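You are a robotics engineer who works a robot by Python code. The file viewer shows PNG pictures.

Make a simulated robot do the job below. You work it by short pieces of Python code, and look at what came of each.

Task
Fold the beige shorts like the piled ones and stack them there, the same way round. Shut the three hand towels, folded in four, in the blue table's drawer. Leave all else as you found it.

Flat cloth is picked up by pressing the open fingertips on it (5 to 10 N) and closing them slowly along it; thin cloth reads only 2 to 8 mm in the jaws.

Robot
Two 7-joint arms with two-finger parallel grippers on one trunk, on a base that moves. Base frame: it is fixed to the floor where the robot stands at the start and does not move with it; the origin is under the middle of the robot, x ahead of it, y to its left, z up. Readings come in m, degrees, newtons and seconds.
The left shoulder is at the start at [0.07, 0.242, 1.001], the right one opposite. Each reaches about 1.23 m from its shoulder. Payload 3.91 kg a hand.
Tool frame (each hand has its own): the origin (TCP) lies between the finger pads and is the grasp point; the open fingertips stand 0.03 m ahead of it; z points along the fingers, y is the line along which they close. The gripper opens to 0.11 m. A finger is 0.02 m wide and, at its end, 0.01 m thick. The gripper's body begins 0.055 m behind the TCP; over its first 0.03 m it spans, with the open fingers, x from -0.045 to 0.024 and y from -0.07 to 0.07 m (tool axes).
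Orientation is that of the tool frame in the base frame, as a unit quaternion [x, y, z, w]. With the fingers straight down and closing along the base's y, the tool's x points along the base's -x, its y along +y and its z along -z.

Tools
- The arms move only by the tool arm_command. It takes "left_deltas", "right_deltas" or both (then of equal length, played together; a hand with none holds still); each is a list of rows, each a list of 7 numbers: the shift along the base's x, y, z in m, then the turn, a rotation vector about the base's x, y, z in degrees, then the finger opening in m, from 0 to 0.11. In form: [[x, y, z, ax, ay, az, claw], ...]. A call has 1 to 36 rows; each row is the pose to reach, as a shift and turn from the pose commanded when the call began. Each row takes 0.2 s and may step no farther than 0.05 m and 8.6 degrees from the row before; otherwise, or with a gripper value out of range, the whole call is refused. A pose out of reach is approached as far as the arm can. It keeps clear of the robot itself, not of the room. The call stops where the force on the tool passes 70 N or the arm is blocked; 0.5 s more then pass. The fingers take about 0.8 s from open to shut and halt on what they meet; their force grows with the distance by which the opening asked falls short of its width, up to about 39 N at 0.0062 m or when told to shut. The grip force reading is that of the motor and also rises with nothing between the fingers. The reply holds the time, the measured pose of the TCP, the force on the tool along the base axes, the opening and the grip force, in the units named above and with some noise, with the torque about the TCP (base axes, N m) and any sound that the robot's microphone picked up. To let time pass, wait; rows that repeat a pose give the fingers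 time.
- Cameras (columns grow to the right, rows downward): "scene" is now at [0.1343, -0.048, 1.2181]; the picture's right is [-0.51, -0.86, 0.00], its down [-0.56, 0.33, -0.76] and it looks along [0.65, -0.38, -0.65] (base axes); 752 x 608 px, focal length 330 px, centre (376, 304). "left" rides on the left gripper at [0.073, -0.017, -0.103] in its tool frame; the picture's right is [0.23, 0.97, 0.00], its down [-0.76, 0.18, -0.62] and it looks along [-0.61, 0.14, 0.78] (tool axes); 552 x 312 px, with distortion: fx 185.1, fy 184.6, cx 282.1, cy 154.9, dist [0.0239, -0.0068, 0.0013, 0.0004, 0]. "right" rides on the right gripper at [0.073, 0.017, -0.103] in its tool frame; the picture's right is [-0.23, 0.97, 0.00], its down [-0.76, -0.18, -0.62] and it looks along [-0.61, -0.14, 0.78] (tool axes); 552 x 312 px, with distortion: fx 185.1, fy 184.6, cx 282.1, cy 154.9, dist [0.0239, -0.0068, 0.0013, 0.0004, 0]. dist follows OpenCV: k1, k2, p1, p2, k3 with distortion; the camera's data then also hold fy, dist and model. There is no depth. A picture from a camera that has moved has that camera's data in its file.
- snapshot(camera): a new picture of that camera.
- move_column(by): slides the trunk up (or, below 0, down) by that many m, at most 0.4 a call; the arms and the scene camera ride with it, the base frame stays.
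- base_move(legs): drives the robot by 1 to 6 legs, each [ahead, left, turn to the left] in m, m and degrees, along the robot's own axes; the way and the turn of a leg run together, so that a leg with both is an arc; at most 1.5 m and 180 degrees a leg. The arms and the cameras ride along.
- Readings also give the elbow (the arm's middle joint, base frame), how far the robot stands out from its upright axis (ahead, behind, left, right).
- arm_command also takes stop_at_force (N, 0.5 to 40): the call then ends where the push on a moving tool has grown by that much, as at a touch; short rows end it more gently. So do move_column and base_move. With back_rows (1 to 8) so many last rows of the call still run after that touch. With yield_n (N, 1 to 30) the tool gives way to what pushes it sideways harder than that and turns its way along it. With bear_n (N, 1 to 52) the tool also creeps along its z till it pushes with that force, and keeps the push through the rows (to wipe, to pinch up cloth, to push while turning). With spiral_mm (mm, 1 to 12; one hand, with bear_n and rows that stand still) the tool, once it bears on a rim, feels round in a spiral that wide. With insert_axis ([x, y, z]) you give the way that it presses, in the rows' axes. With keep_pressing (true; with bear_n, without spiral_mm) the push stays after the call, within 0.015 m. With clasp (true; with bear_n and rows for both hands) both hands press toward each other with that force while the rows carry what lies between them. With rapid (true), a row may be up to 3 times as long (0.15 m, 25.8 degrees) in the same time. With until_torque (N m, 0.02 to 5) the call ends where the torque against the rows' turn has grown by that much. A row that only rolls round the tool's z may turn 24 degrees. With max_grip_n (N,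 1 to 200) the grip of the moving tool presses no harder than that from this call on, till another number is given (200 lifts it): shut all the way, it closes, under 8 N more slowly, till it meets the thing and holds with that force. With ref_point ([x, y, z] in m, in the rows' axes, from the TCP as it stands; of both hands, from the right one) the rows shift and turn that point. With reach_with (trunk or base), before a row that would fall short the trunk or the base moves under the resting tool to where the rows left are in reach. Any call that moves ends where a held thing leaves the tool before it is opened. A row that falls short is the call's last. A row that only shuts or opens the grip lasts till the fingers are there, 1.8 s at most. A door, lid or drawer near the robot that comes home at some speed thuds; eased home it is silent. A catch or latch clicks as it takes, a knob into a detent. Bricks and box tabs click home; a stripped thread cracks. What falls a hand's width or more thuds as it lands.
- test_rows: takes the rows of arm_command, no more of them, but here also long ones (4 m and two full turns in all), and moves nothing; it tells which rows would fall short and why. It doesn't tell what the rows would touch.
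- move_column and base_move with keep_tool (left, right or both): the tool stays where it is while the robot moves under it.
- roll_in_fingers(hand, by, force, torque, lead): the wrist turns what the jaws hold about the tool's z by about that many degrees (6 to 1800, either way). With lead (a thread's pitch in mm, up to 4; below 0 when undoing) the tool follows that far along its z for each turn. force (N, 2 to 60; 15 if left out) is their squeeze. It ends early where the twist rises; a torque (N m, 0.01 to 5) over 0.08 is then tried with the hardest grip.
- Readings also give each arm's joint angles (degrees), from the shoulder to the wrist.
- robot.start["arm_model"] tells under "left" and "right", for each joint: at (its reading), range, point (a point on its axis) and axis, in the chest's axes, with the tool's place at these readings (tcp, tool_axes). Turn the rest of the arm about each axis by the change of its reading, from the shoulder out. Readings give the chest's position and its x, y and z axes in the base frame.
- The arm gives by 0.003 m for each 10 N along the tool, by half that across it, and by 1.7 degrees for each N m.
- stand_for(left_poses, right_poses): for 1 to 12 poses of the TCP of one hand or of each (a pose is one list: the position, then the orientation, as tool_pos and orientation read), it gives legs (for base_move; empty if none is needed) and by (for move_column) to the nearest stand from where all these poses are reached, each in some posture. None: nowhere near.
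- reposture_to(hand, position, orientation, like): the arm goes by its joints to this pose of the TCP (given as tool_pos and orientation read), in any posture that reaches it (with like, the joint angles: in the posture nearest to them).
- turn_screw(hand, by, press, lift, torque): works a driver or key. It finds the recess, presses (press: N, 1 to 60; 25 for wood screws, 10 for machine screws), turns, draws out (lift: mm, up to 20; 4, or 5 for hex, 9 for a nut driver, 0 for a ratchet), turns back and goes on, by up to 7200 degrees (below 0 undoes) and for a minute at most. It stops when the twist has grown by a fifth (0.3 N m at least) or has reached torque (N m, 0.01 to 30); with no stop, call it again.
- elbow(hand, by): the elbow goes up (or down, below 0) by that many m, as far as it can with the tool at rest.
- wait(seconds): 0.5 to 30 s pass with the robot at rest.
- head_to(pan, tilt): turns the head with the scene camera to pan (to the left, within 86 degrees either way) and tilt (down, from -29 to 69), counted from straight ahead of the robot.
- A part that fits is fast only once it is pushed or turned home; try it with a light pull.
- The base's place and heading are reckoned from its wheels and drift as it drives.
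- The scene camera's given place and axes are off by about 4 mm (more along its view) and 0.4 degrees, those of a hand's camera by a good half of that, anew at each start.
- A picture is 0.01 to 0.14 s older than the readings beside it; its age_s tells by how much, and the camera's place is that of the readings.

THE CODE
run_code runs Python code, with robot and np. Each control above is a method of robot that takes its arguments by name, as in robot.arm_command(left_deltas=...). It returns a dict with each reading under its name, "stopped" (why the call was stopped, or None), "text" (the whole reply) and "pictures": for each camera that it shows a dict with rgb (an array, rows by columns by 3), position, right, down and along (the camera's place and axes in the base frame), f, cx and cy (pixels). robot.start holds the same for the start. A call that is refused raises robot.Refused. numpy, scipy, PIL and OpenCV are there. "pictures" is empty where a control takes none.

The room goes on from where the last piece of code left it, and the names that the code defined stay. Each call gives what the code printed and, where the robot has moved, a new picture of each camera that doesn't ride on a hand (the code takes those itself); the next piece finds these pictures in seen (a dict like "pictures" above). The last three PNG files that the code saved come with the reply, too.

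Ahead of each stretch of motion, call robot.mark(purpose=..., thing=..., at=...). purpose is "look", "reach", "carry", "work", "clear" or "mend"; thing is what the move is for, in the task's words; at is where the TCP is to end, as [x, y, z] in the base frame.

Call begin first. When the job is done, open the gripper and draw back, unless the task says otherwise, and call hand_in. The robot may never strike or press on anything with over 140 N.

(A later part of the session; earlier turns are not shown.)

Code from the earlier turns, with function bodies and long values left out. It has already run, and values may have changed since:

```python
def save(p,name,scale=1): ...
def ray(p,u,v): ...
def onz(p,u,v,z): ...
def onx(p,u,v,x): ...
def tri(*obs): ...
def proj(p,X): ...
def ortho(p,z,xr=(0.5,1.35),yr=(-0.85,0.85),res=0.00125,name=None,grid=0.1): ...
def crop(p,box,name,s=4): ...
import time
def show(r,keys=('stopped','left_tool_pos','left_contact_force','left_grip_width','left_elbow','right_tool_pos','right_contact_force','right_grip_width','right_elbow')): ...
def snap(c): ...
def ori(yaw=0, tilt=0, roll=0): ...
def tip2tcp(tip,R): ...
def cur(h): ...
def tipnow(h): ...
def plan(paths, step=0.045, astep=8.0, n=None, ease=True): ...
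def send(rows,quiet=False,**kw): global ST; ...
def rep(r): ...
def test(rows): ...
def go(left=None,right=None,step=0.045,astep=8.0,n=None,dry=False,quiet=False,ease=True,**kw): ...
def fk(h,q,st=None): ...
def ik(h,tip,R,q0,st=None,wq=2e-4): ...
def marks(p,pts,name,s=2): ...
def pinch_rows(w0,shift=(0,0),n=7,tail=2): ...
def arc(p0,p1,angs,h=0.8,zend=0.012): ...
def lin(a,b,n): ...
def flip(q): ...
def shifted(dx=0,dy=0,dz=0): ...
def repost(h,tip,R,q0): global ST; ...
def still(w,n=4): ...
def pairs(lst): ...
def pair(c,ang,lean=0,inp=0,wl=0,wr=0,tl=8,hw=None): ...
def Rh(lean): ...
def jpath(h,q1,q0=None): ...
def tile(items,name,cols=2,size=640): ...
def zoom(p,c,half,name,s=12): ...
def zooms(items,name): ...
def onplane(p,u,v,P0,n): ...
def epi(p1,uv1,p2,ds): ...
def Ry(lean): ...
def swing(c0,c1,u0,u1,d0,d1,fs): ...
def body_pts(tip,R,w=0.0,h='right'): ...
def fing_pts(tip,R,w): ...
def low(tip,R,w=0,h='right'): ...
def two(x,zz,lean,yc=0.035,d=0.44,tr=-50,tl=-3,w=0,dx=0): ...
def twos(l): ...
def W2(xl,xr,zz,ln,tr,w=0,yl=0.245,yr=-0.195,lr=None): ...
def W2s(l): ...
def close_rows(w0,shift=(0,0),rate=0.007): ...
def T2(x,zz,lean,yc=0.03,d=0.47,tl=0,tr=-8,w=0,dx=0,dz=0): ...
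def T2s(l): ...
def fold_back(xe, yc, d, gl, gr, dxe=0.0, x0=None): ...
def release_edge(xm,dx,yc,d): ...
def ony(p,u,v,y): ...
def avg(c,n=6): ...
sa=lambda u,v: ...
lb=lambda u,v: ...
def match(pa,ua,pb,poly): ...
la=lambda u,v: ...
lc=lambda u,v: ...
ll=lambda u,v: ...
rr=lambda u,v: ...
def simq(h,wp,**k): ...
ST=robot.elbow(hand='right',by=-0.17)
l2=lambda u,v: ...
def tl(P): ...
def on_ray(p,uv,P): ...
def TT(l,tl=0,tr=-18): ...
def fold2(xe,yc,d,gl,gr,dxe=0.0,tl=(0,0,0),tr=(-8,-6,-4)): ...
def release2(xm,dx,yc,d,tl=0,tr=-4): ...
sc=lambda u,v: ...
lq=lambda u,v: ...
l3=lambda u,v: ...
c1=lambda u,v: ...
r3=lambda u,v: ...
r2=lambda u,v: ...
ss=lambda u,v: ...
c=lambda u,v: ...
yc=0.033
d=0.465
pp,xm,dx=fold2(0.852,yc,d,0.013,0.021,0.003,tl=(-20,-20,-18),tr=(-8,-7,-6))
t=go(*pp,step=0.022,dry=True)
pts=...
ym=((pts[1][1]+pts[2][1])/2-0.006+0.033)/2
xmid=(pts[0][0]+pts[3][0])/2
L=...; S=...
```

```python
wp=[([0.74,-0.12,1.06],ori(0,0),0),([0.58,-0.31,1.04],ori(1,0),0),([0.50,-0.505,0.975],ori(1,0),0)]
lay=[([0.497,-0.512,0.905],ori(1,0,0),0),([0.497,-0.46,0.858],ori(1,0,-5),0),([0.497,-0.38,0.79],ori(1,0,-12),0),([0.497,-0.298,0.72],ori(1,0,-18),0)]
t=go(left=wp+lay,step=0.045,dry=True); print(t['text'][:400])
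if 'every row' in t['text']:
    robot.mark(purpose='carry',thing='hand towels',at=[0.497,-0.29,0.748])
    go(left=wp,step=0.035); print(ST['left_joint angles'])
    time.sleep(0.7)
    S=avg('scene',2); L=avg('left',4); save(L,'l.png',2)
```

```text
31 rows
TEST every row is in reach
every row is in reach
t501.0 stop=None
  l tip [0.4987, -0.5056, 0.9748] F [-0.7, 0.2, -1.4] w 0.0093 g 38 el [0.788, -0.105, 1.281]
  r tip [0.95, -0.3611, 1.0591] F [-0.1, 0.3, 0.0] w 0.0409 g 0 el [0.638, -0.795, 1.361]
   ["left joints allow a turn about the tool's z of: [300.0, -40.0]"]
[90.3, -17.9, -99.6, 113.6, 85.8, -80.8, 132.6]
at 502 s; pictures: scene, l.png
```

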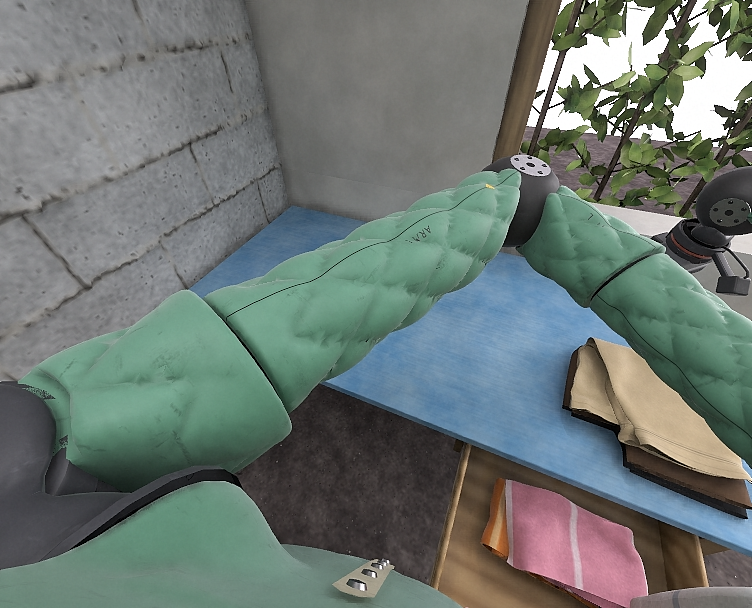

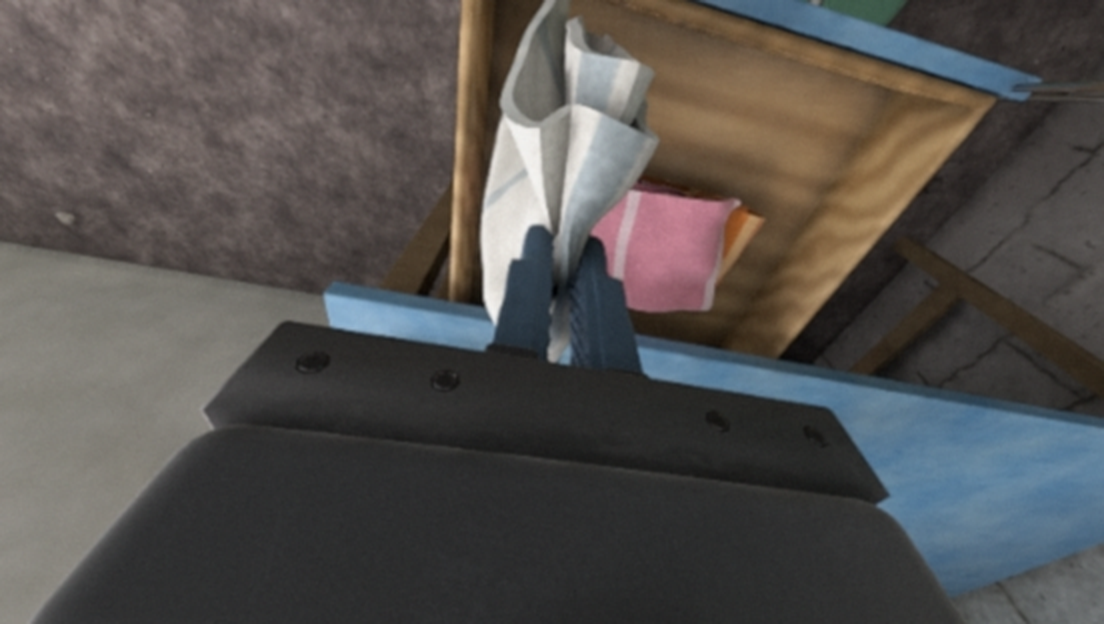

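```python
robot.mark(purpose='look',thing="blue table's drawer",at=[0.499,-0.505,1.005])
ST=robot.head_to(pan=-12,tilt=56)
S=avg('scene',3); crop(S,(280,300,680,608),'s.png',3)
print([onz(L,u/2,v/2,0.76).round(3) for u,v in [(890,92),(760,52),(640,12),(975,110)]])
print([onz(L,u/2,v/2,0.68).round(3) for u,v in [(890,92),(760,52),(640,12)]])
ortho(S,0.76,(0.33,0.75),(-0.68,-0.12),0.0006,'o.png',0.05)
```

```text
[array([ 0.411, -0.257,  0.76 ]), array([ 0.412, -0.373,  0.76 ]), array([ 0.412, -0.471,  0.76 ]), array([ 0.406, -0.18 ,  0.76 ])]
[array([ 0.408, -0.196,  0.68 ]), array([ 0.409, -0.339,  0.68 ]), array([ 0.409, -0.459,  0.68 ])]
at 503 s; pictures: scene, s.png, o.png
```

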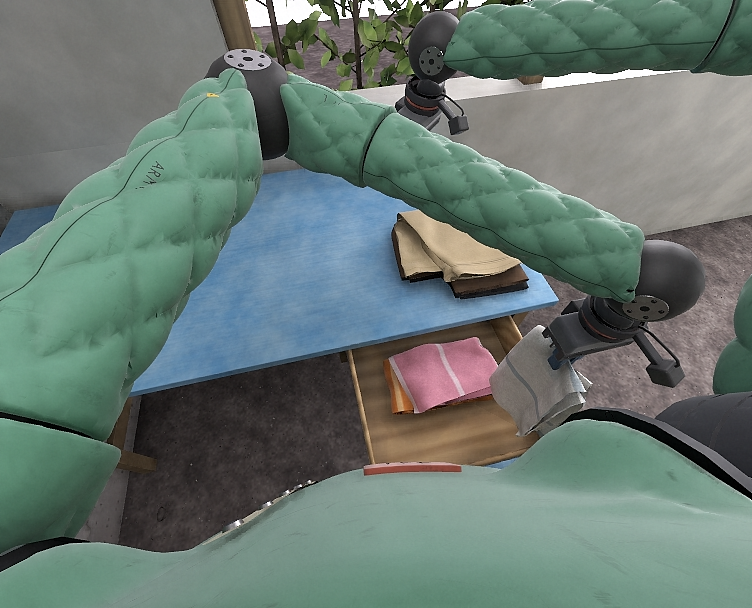

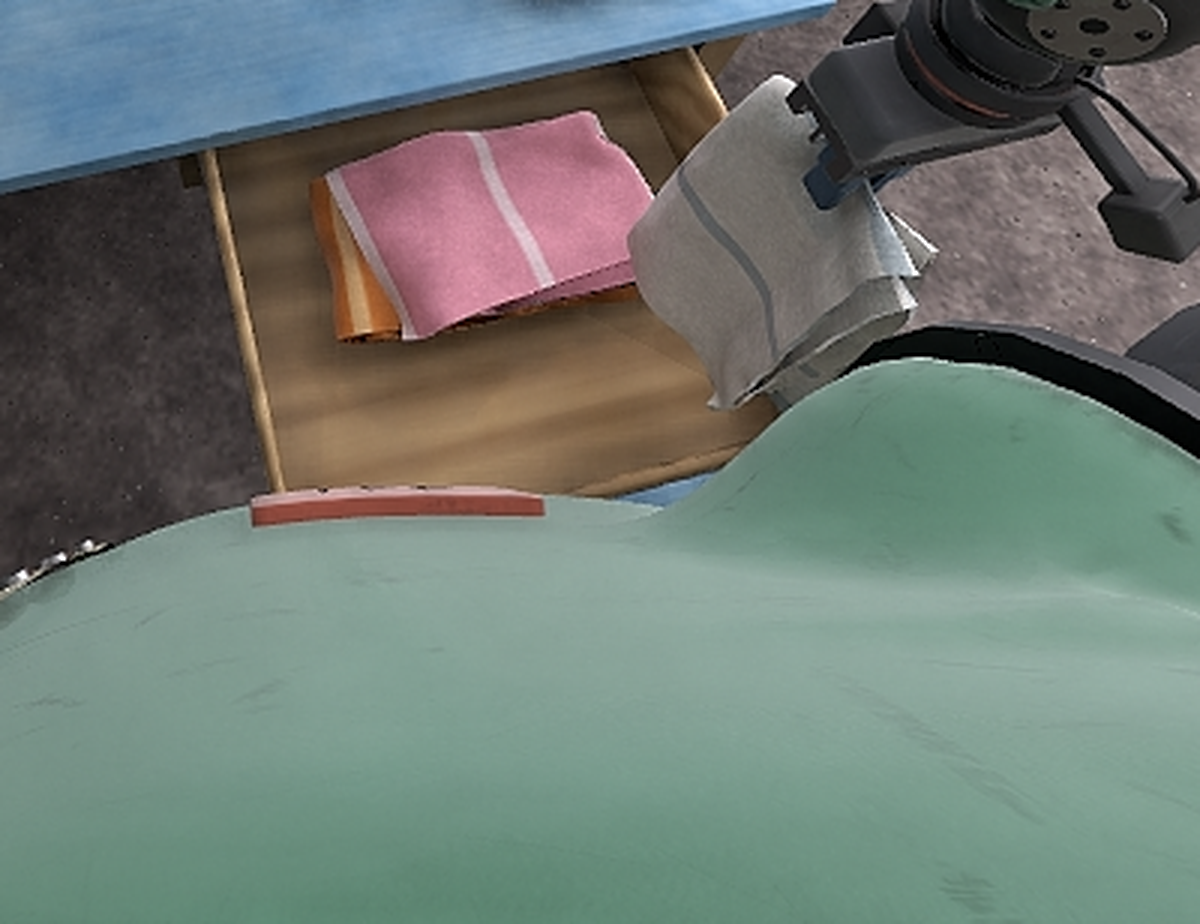

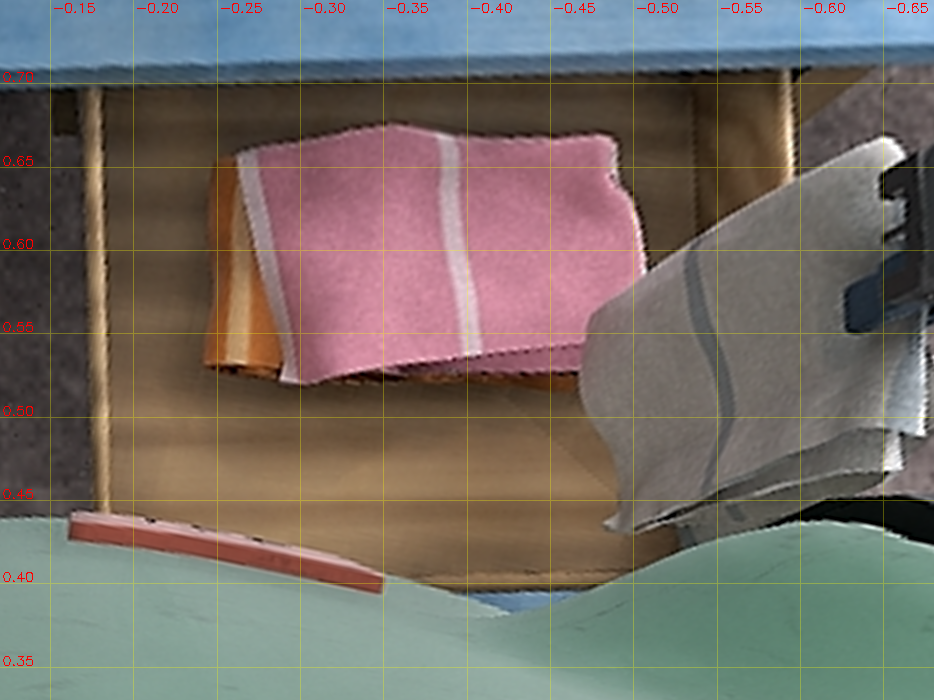

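```python
lay=[([0.497,-0.52,0.903],ori(1,0,0),0),([0.496,-0.462,0.858],ori(1,0,-5),0),([0.495,-0.378,0.79],ori(1,0,-12),0),([0.494,-0.287,0.718],ori(1,0,-18),0)]
t=go(left=lay,step=0.022,dry=True); print(t['text'][:300])
if 'every row' in t['text']:
    robot.mark(purpose='carry',thing='hand towels',at=[0.494,-0.278,0.747])
    go(left=lay,step=0.022)
    S=avg('scene',2); L=avg('left',2); save(L,'l.png',2); crop(S,(320,300,600,500),'s.png',4)
```

```text
17 rows
TEST every row is in reach
every row is in reach
t508.6 stop=None
  l tip [0.4944, -0.2862, 0.7177] F [-0.6, 0.0, -1.3] w 0.0090 g 37 el [0.791, 0.144, 1.097]
  r tip [0.9502, -0.3605, 1.0592] F [-0.3, 0.6, 0.4] w 0.0409 g 0 el [0.636, -0.797, 1.358]
   ["left joints allow a turn about the tool's z of: [350.0, -120.0]"]
at 509 s; pictures: scene, l.png, s.png
```

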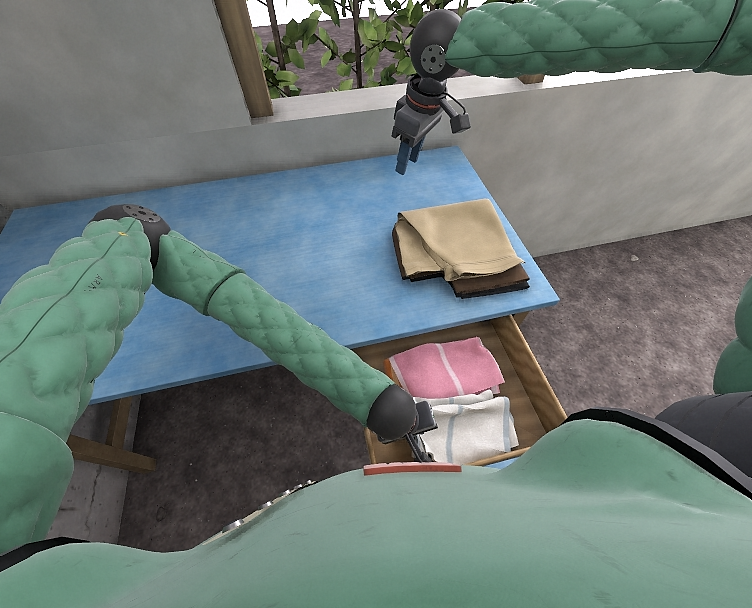

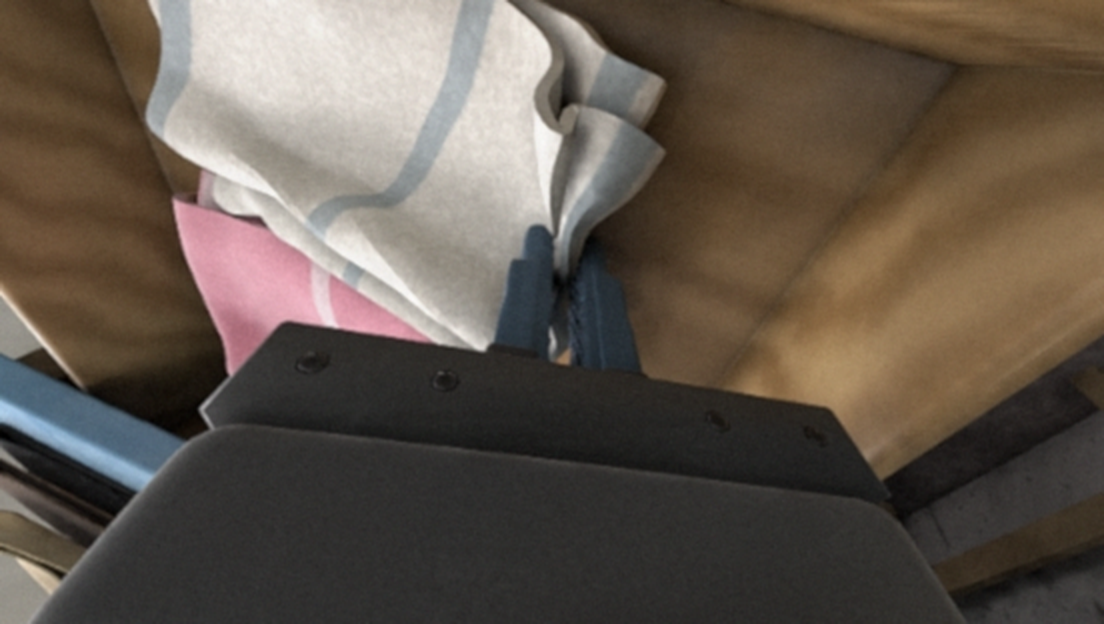

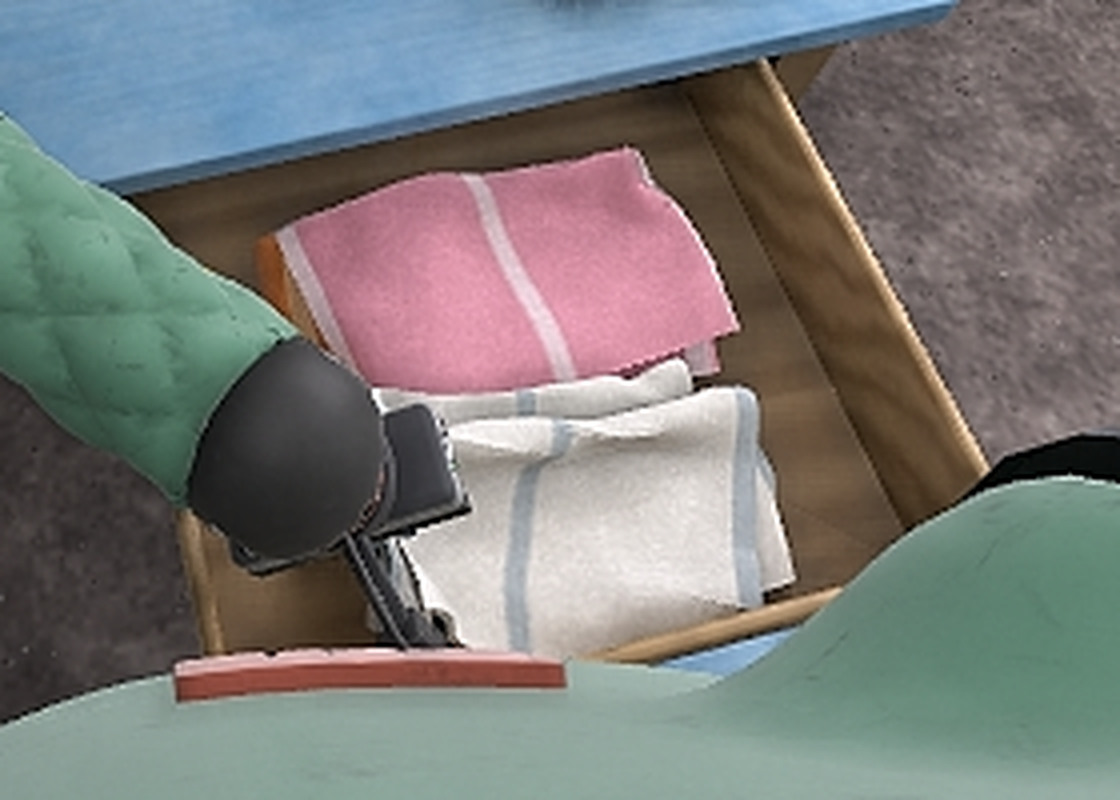

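```python
S=avg('scene',4); L=avg('left',4)
ortho(S,0.71,(0.36,0.72),(-0.62,-0.16),0.00045,'o.png',0.05); ortho(L,0.71,(0.36,0.72),(-0.62,-0.16),0.00045,'o2.png',0.05)
sc=lambda u,v:(S,320+u/4,300+v/4); lq=lambda u,v:(L,u/2,v/2)
for a,b in [((152,128),(750,392)),((318,225),(563,428)),((352,277),(526,400)),((214,182),(690,388)),((175,198),(738,328)),((203,170),(717,371))]: print(tri(lq(*a),sc(*b)))
```

```text
(array([ 0.522 , -0.5201,  0.7054]), [0.0002, 0.0002])
(array([ 0.5204, -0.3967,  0.7293]), [0.0014, 0.0014])
(array([ 0.5393, -0.3797,  0.7325]), [0.0023, 0.0023])
(array([ 0.5337, -0.483 ,  0.7098]), [0.0034, 0.0034])
(array([ 0.5627, -0.5289,  0.7039]), [0.0023, 0.0023])
(array([ 0.5417, -0.5097,  0.6957]), [0.0015, 0.0015])
at 509 s; pictures: o.png, o2.png
```

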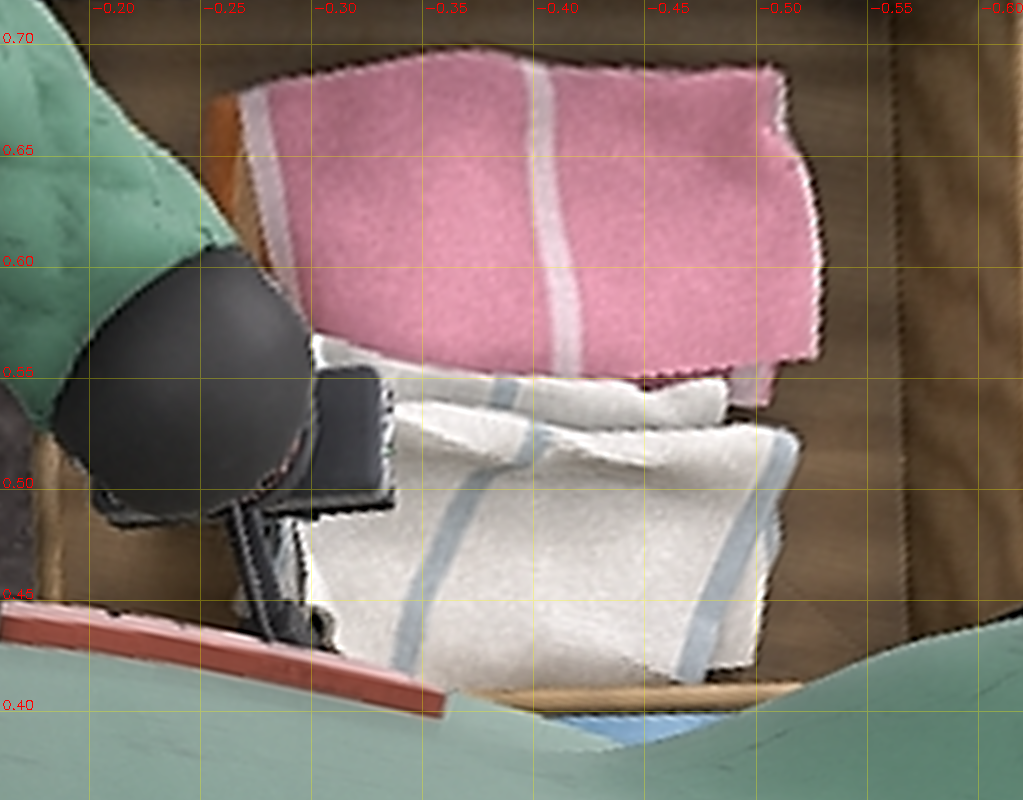

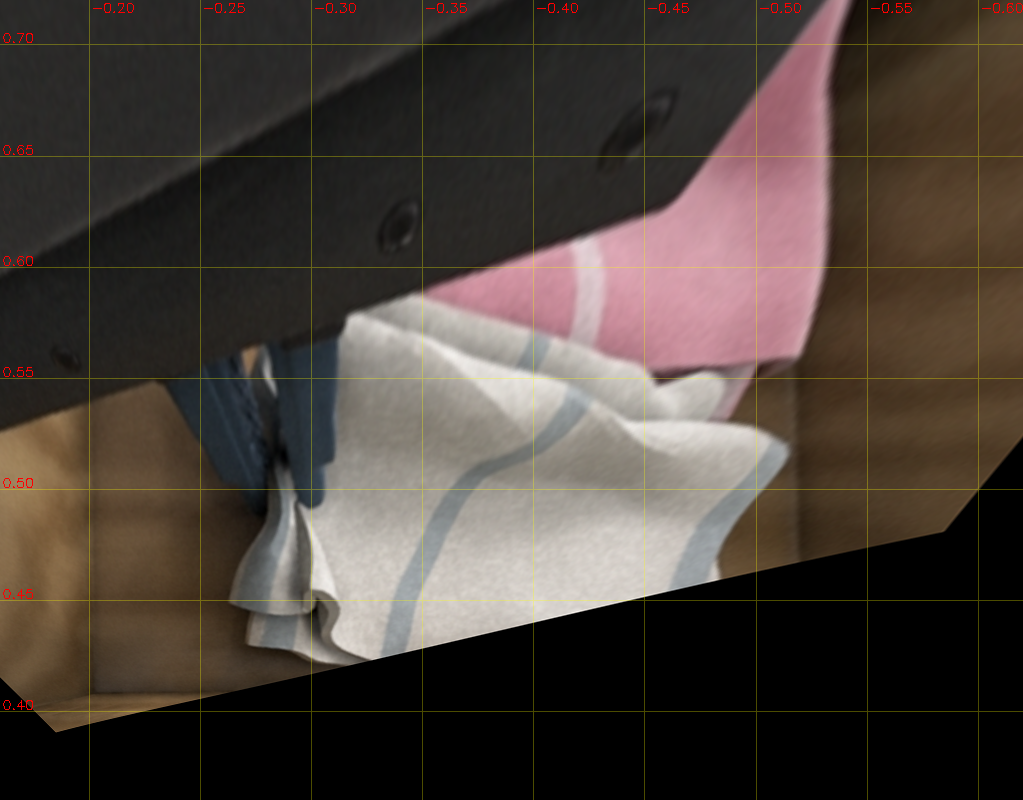

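```python
crop(L,(0,130,130,260),'a.png',8); crop(S,(440,290,570,350),'b.png',8)
print(L['position'])
```

```text
[ 0.4213 -0.2619  0.8498]
at 509 s; pictures: a.png, b.png
```

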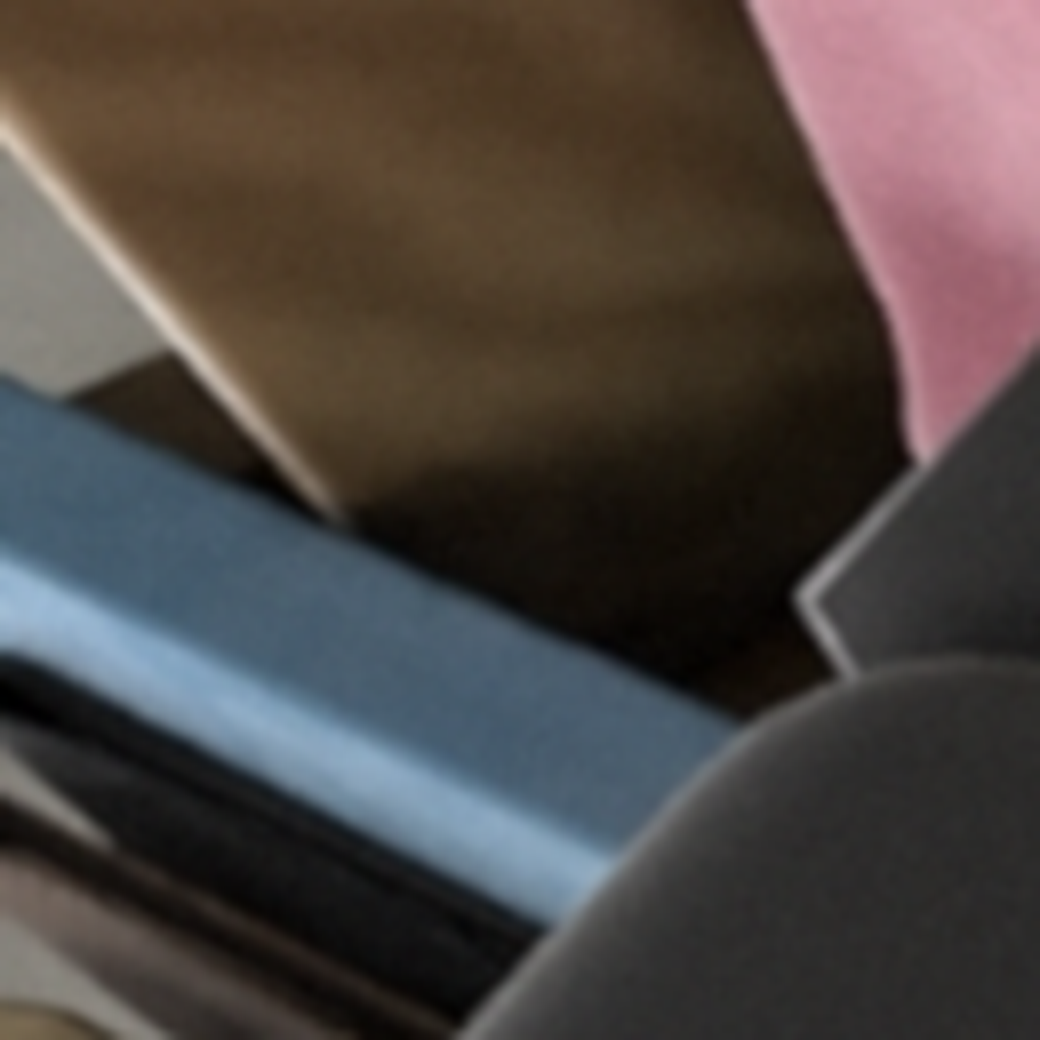

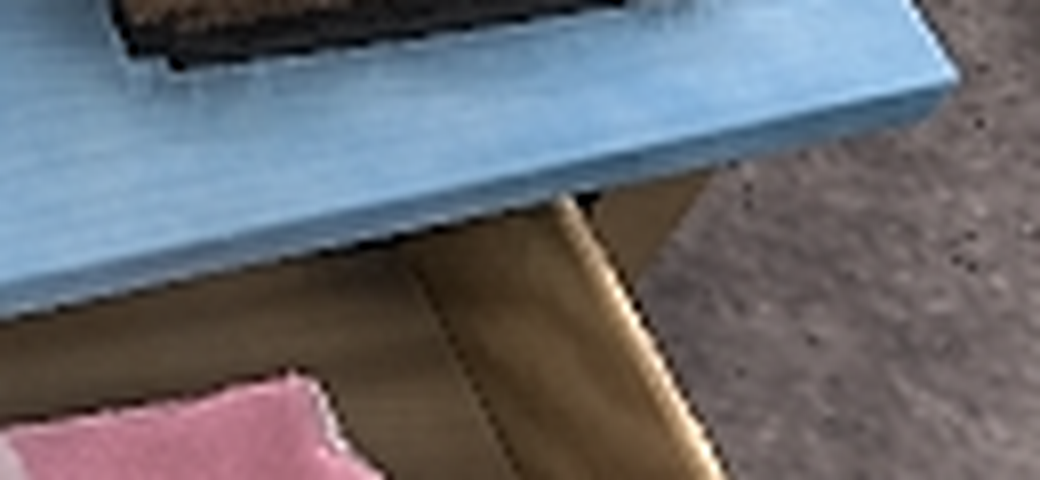

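```python
la_=lambda u,v:(L,u/8,130+v/8); sb=lambda u,v:(S,440+u/8,290+v/8)
xe=[onz(*sb(*q),0.80) for q in [(0,280),(500,175),(958,75)]]; print(np.round(xe,3))
x0=float(np.mean([p[0] for p in xe]))
print('S bottom',[onx(*sb(*q),x0).round(3) for q in [(0,322),(500,212),(920,120)]])
print('L top',[onx(*la_(*q),x0).round(3) for q in [(0,550),(300,700),(600,855)]])
print('L bottom',[onx(*la_(*q),x0).round(3) for q in [(0,372),(340,530),(745,722)]])
print('rim',match(L,la_(100,225)[1:],S,[sb(*q)[1:] for q in [(565,200),(720,478),(900,800)]]))
# floor: left wall / front wall corner in the hand picture
print('floor corner',[onz(L,958/2,66/2,z).round(3) for z in (0.67,0.675,0.68,0.685)])
print('floor line right',match(L,(55,30),S,[sb(*q)[1:] for q in [(400,255),(520,480),(760,930)]]))
```

```text
[[ 0.696 -0.394  0.8  ]
 [ 0.699 -0.553  0.8  ]
 [ 0.705 -0.707  0.8  ]]
S bottom [array([ 0.7  , -0.401,  0.764]), array([ 0.7  , -0.562,  0.775]), array([ 0.7  , -0.7  ,  0.784])]
L top [array([ 0.7  , -0.603,  0.797]), array([ 0.7  , -0.542,  0.797]), array([ 0.7  , -0.483,  0.797])]
L bottom [array([ 0.7  , -0.644,  0.776]), array([ 0.7  , -0.57 ,  0.775]), array([ 0.7  , -0.487,  0.774])]
rim (array([ 0.6427, -0.5892,  0.7686]), np.float64(0.0007), array([522.2, 335.8]))
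floor corner [array([ 0.405, -0.185,  0.67 ]), array([ 0.405, -0.187,  0.675]), array([ 0.406, -0.189,  0.68 ]), array([ 0.406, -0.191,  0.685])]
floor line right (array([ 0.5079, -0.5908,  0.6729]), np.float64(0.0014), array([533. , 402.5]))
at 509 s; pictures: none, as the robot has not moved
```

```python
up=[([0.497,-0.35,0.80],ori(1,0,-10),0),([0.50,-0.43,0.90],ori(1,0,-3),0),([0.515,-0.45,0.995],ori(-8,0,0),0)]
turn=[([0.565,-0.42,1.005],ori(-95,0,0),0),([0.593,-0.39,1.0],ori(-179,0,0),0)]
t=go(left=up+turn,step=0.045,dry=True); print(t['text'][:300])
if 'every row' in t['text']:
    robot.mark(purpose='mend',thing='hand towels',at=[0.593,-0.39,1.03])
    go(left=up+turn,step=0.028,astep=7.5); print(ST['left_joint angles'])
    time.sleep(1.0)
    S=avg('scene',3); L=avg('left',3); save(L,'l.png',2); crop(S,(340,250,620,480),'s.png',4)
```

```text
34 rows
TEST every row is in reach
every row is in reach
t516.1 stop=None
  l tip [0.593, -0.3903, 1.0003] F [-0.7, 0.2, -1.0] w 0.0080 g 34 el [0.822, 0.044, 1.316]
  r tip [0.9501, -0.3608, 1.0592] F [-0.2, 0.4, 0.6] w 0.0409 g 0 el [0.637, -0.796, 1.36]
   ["left joints allow a turn about the tool's z of: [110.0, -230.0]"]
[94.1, -1.6, -99.5, 122.2, 88.3, -79.7, -55.5]
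at 517 s; pictures: scene, l.png, s.png
```

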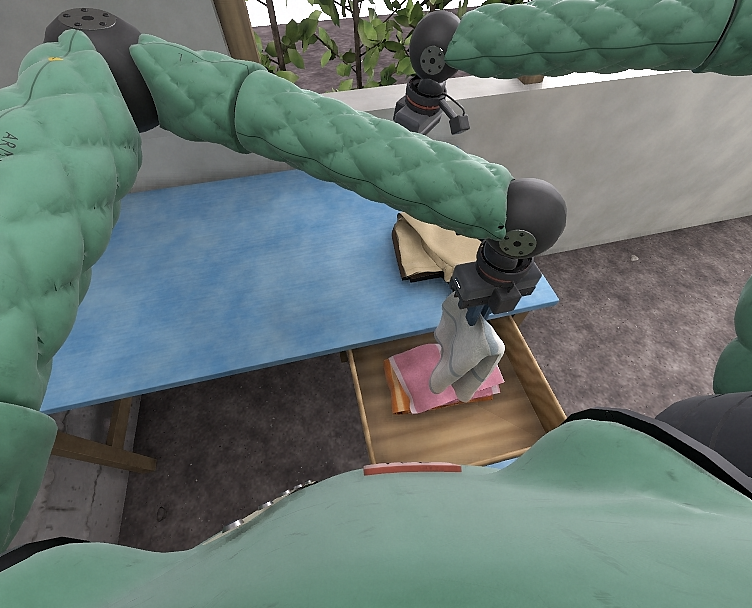

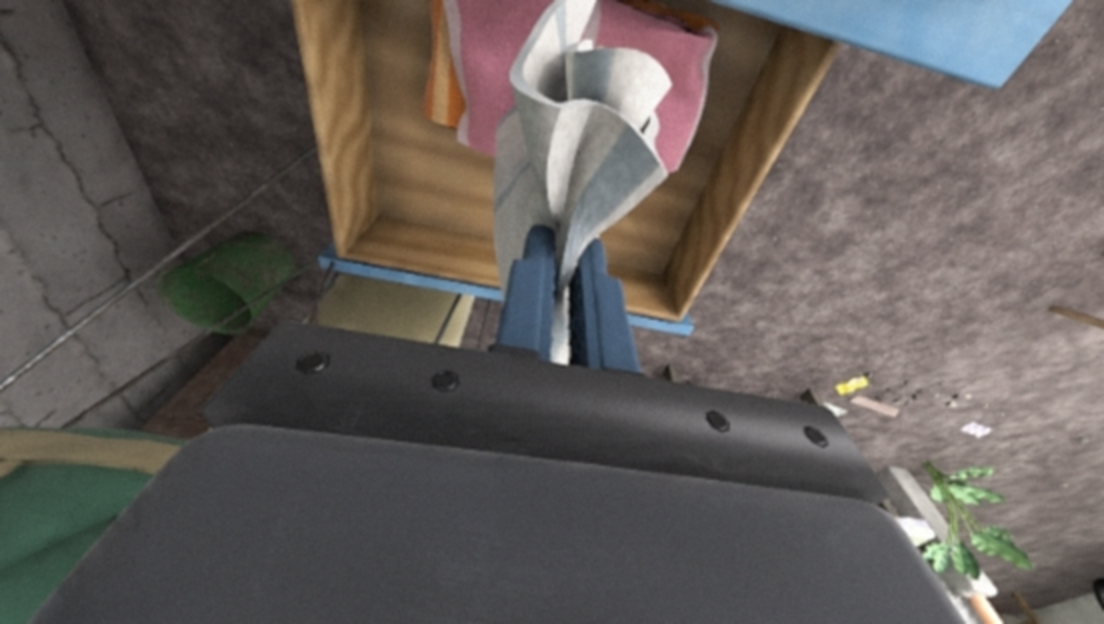

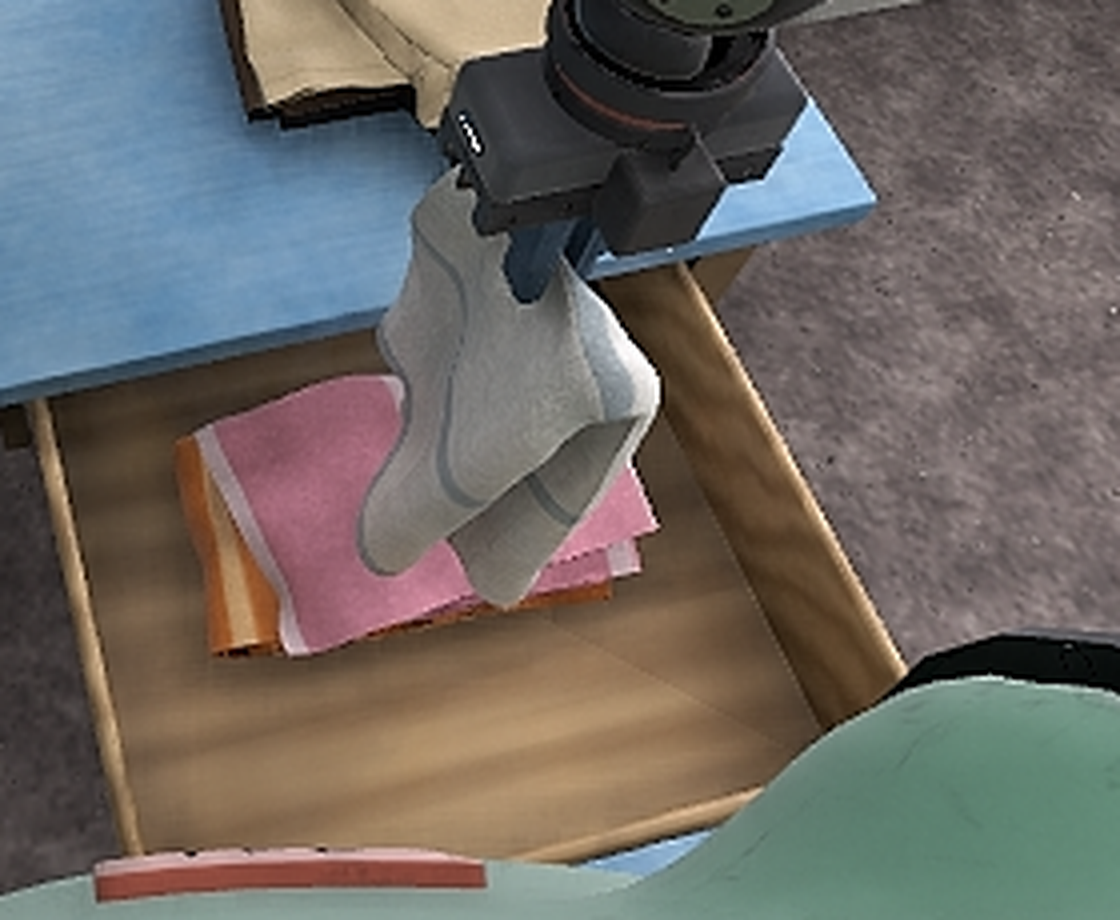

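```python
sc=lambda u,v:(S,340+u/4,250+v/4)
for z in (0.775,0.79):
    print(z,[onz(*sc(*q),z).round(3).tolist() for q in [(380,572),(360,540),(408,410),(380,335),(505,605),(455,545)]])
print([onx(*sc(*q),0.52).round(3).tolist() for q in [(655,410),(600,420)]])
crop(L,(230,0,360,140),'a.png',7)
```

```text
0.775 [[0.55, -0.341, 0.775], [0.569, -0.335, 0.775], [0.638, -0.385, 0.775], [0.689, -0.384, 0.775], [0.519, -0.4, 0.775], [0.556, -0.385, 0.775]]
0.79 [[0.545, -0.337, 0.79], [0.564, -0.332, 0.79], [0.632, -0.381, 0.79], [0.682, -0.38, 0.79], [0.515, -0.396, 0.79], [0.551, -0.381, 0.79]]
[[0.52, -0.404, 1.014], [0.52, -0.382, 1.016]]
at 517 s; pictures: a.png
```

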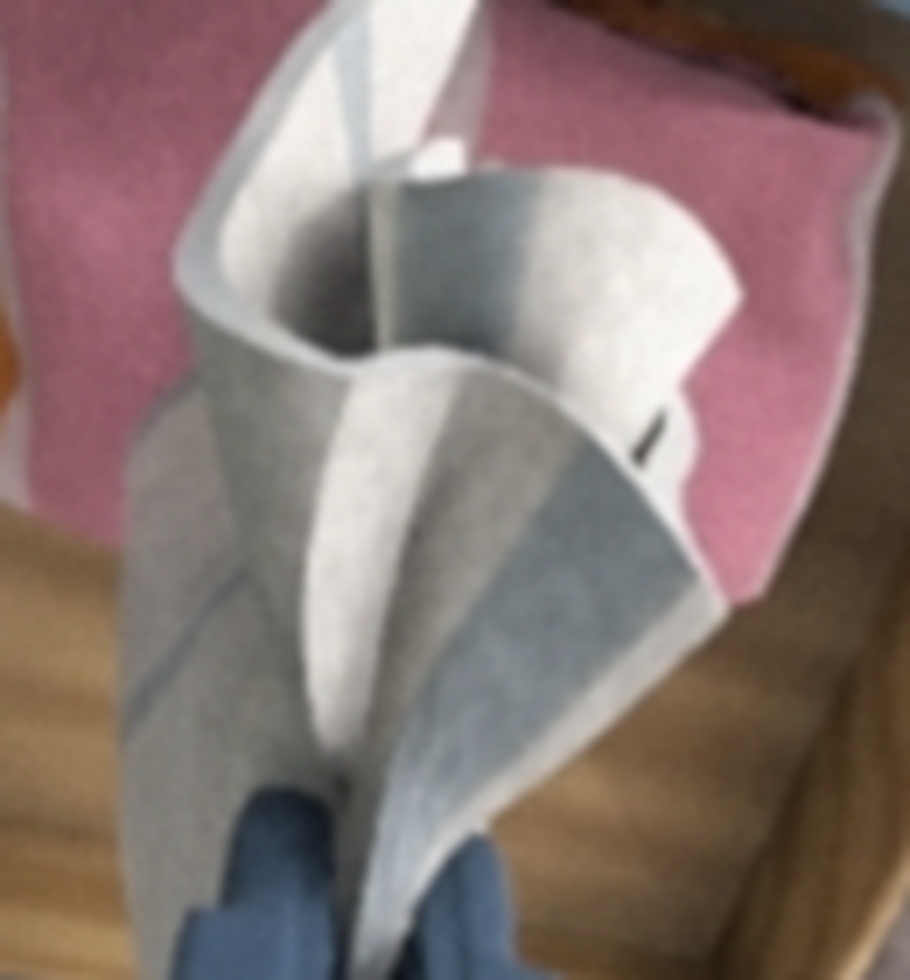

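```python
wp=[([0.598,-0.315,0.985],ori(-179,0,0),0),([0.598,-0.29,0.942],ori(-179,0,0),0),([0.598,-0.343,0.896],ori(-179,0,-5),0),([0.598,-0.423,0.83],ori(-179,0,-13),0),([0.598,-0.507,0.757],ori(-179,0,-22),0)]
print([low(p,R_,0.03,'left') for p,R_,_ in wp], wp[-1][1].apply([0,0,1]))
t=go(left=wp,step=0.022,dry=True); print(t['text'][:200])
if 'every row' in t['text']:
    robot.mark(purpose='carry',thing='hand towels',at=[0.598,-0.518,0.785])
    go(left=wp,step=0.022)
    S=avg('scene',2); L=avg('left',2); save(L,'l.png',2); crop(S,(340,280,620,480),'s.png',4)
```

```text
[(np.float64(1.07), np.float64(0.985)), (np.float64(1.027), np.float64(0.942)), (np.float64(0.975), np.float64(0.894)), (np.float64(0.897), np.float64(0.824)), (np.float64(0.81), np.float64(0.748))] [-0.00653779  0.37454954 -0.92718385]
19 rows
TEST every row is in reach
every row is in reach
t523.2 stop=None
  l tip [0.5984, -0.5071, 0.7563] F [-0.2, 0.7, 0.2] w 0.0079 g 33 el [0.749, -0.134, 1.123]
  r tip [0.9501, -0.361, 1.0592] F [-0.3, 0.4, 0.0] w 0.0409 g 0 el [0.638, -0.795, 1.359]
   ["left joints allow a turn about the tool's z of: [50.0, -240.0]"]
at 523 s; pictures: scene, l.png, s.png
```

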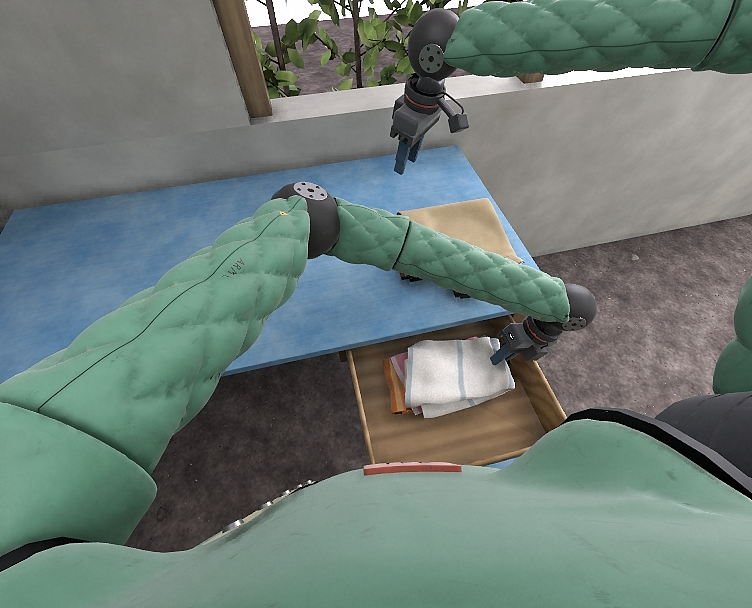

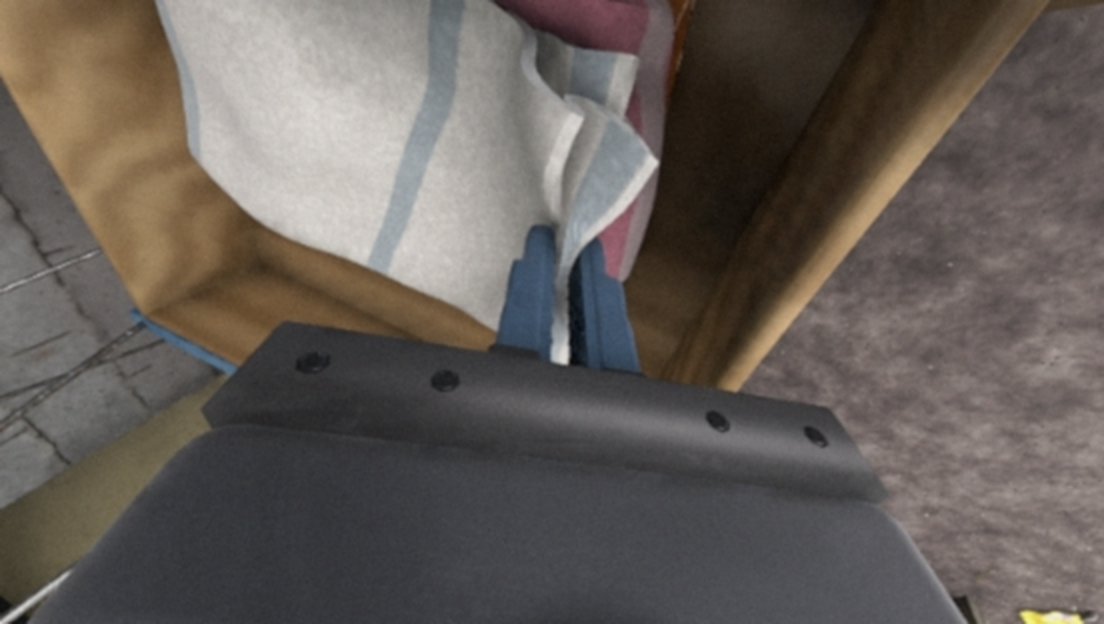

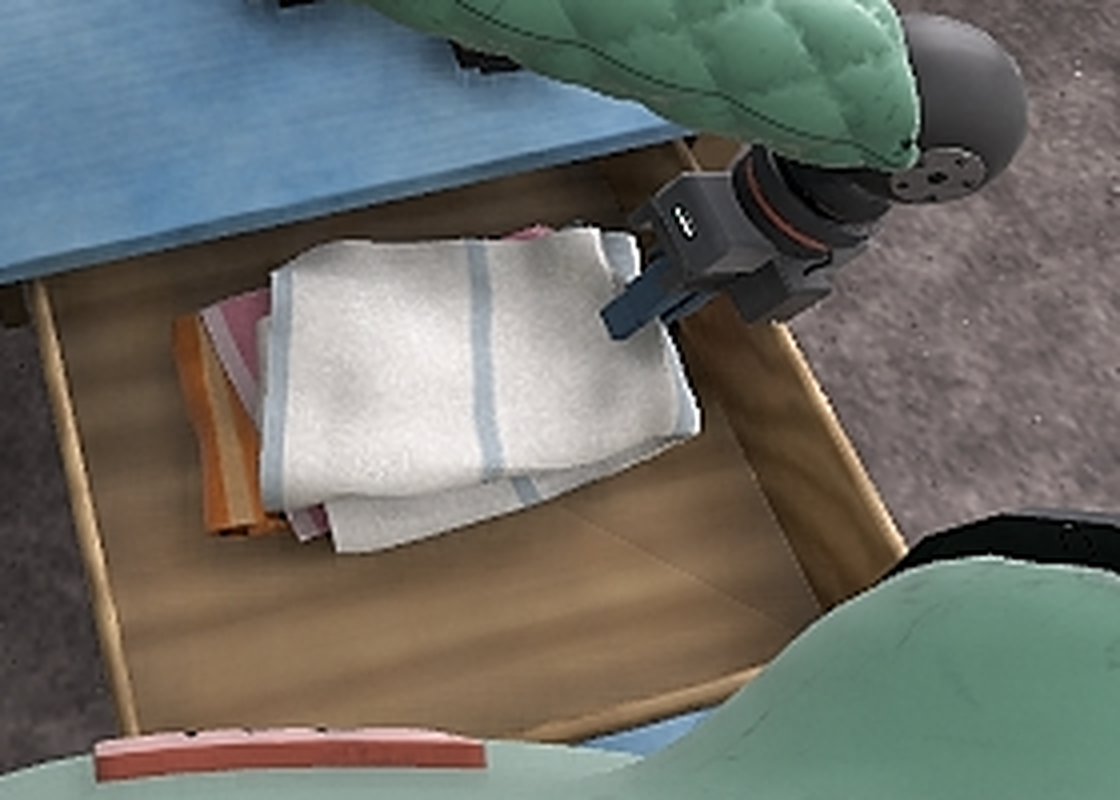

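```python
robot.mark(purpose='clear',thing='hand towels',at=[0.58,-0.44,0.96])
go(left=[([0.598,-0.509,0.757],ori(-179,0,-22),0.028)],n=2,quiet=True)
go(left=[([0.598,-0.527,0.78],ori(-179,0,-22),0.03),([0.595,-0.535,0.845],ori(-175,0,-12),0.03),([0.575,-0.44,0.93],ori(-160,0,0),0.03)],step=0.035)
S=avg('scene',3); L=avg('left',4); save(L,'l.png',2); crop(S,(340,280,620,480),'s.png',4)
```

```text
t526.2 stop=None
  l tip [0.5749, -0.4401, 0.9305] F [-0.3, 0.4, -0.3] w 0.0309 g 0 el [0.793, 0.006, 1.119]
  r tip [0.9499, -0.3608, 1.0594] F [-0.3, 0.5, 0.0] w 0.0409 g 0 el [0.636, -0.797, 1.359]
   ["left joints allow a turn about the tool's z of: [130.0, -220.0]"]
at 526 s; pictures: scene, l.png, s.png
```

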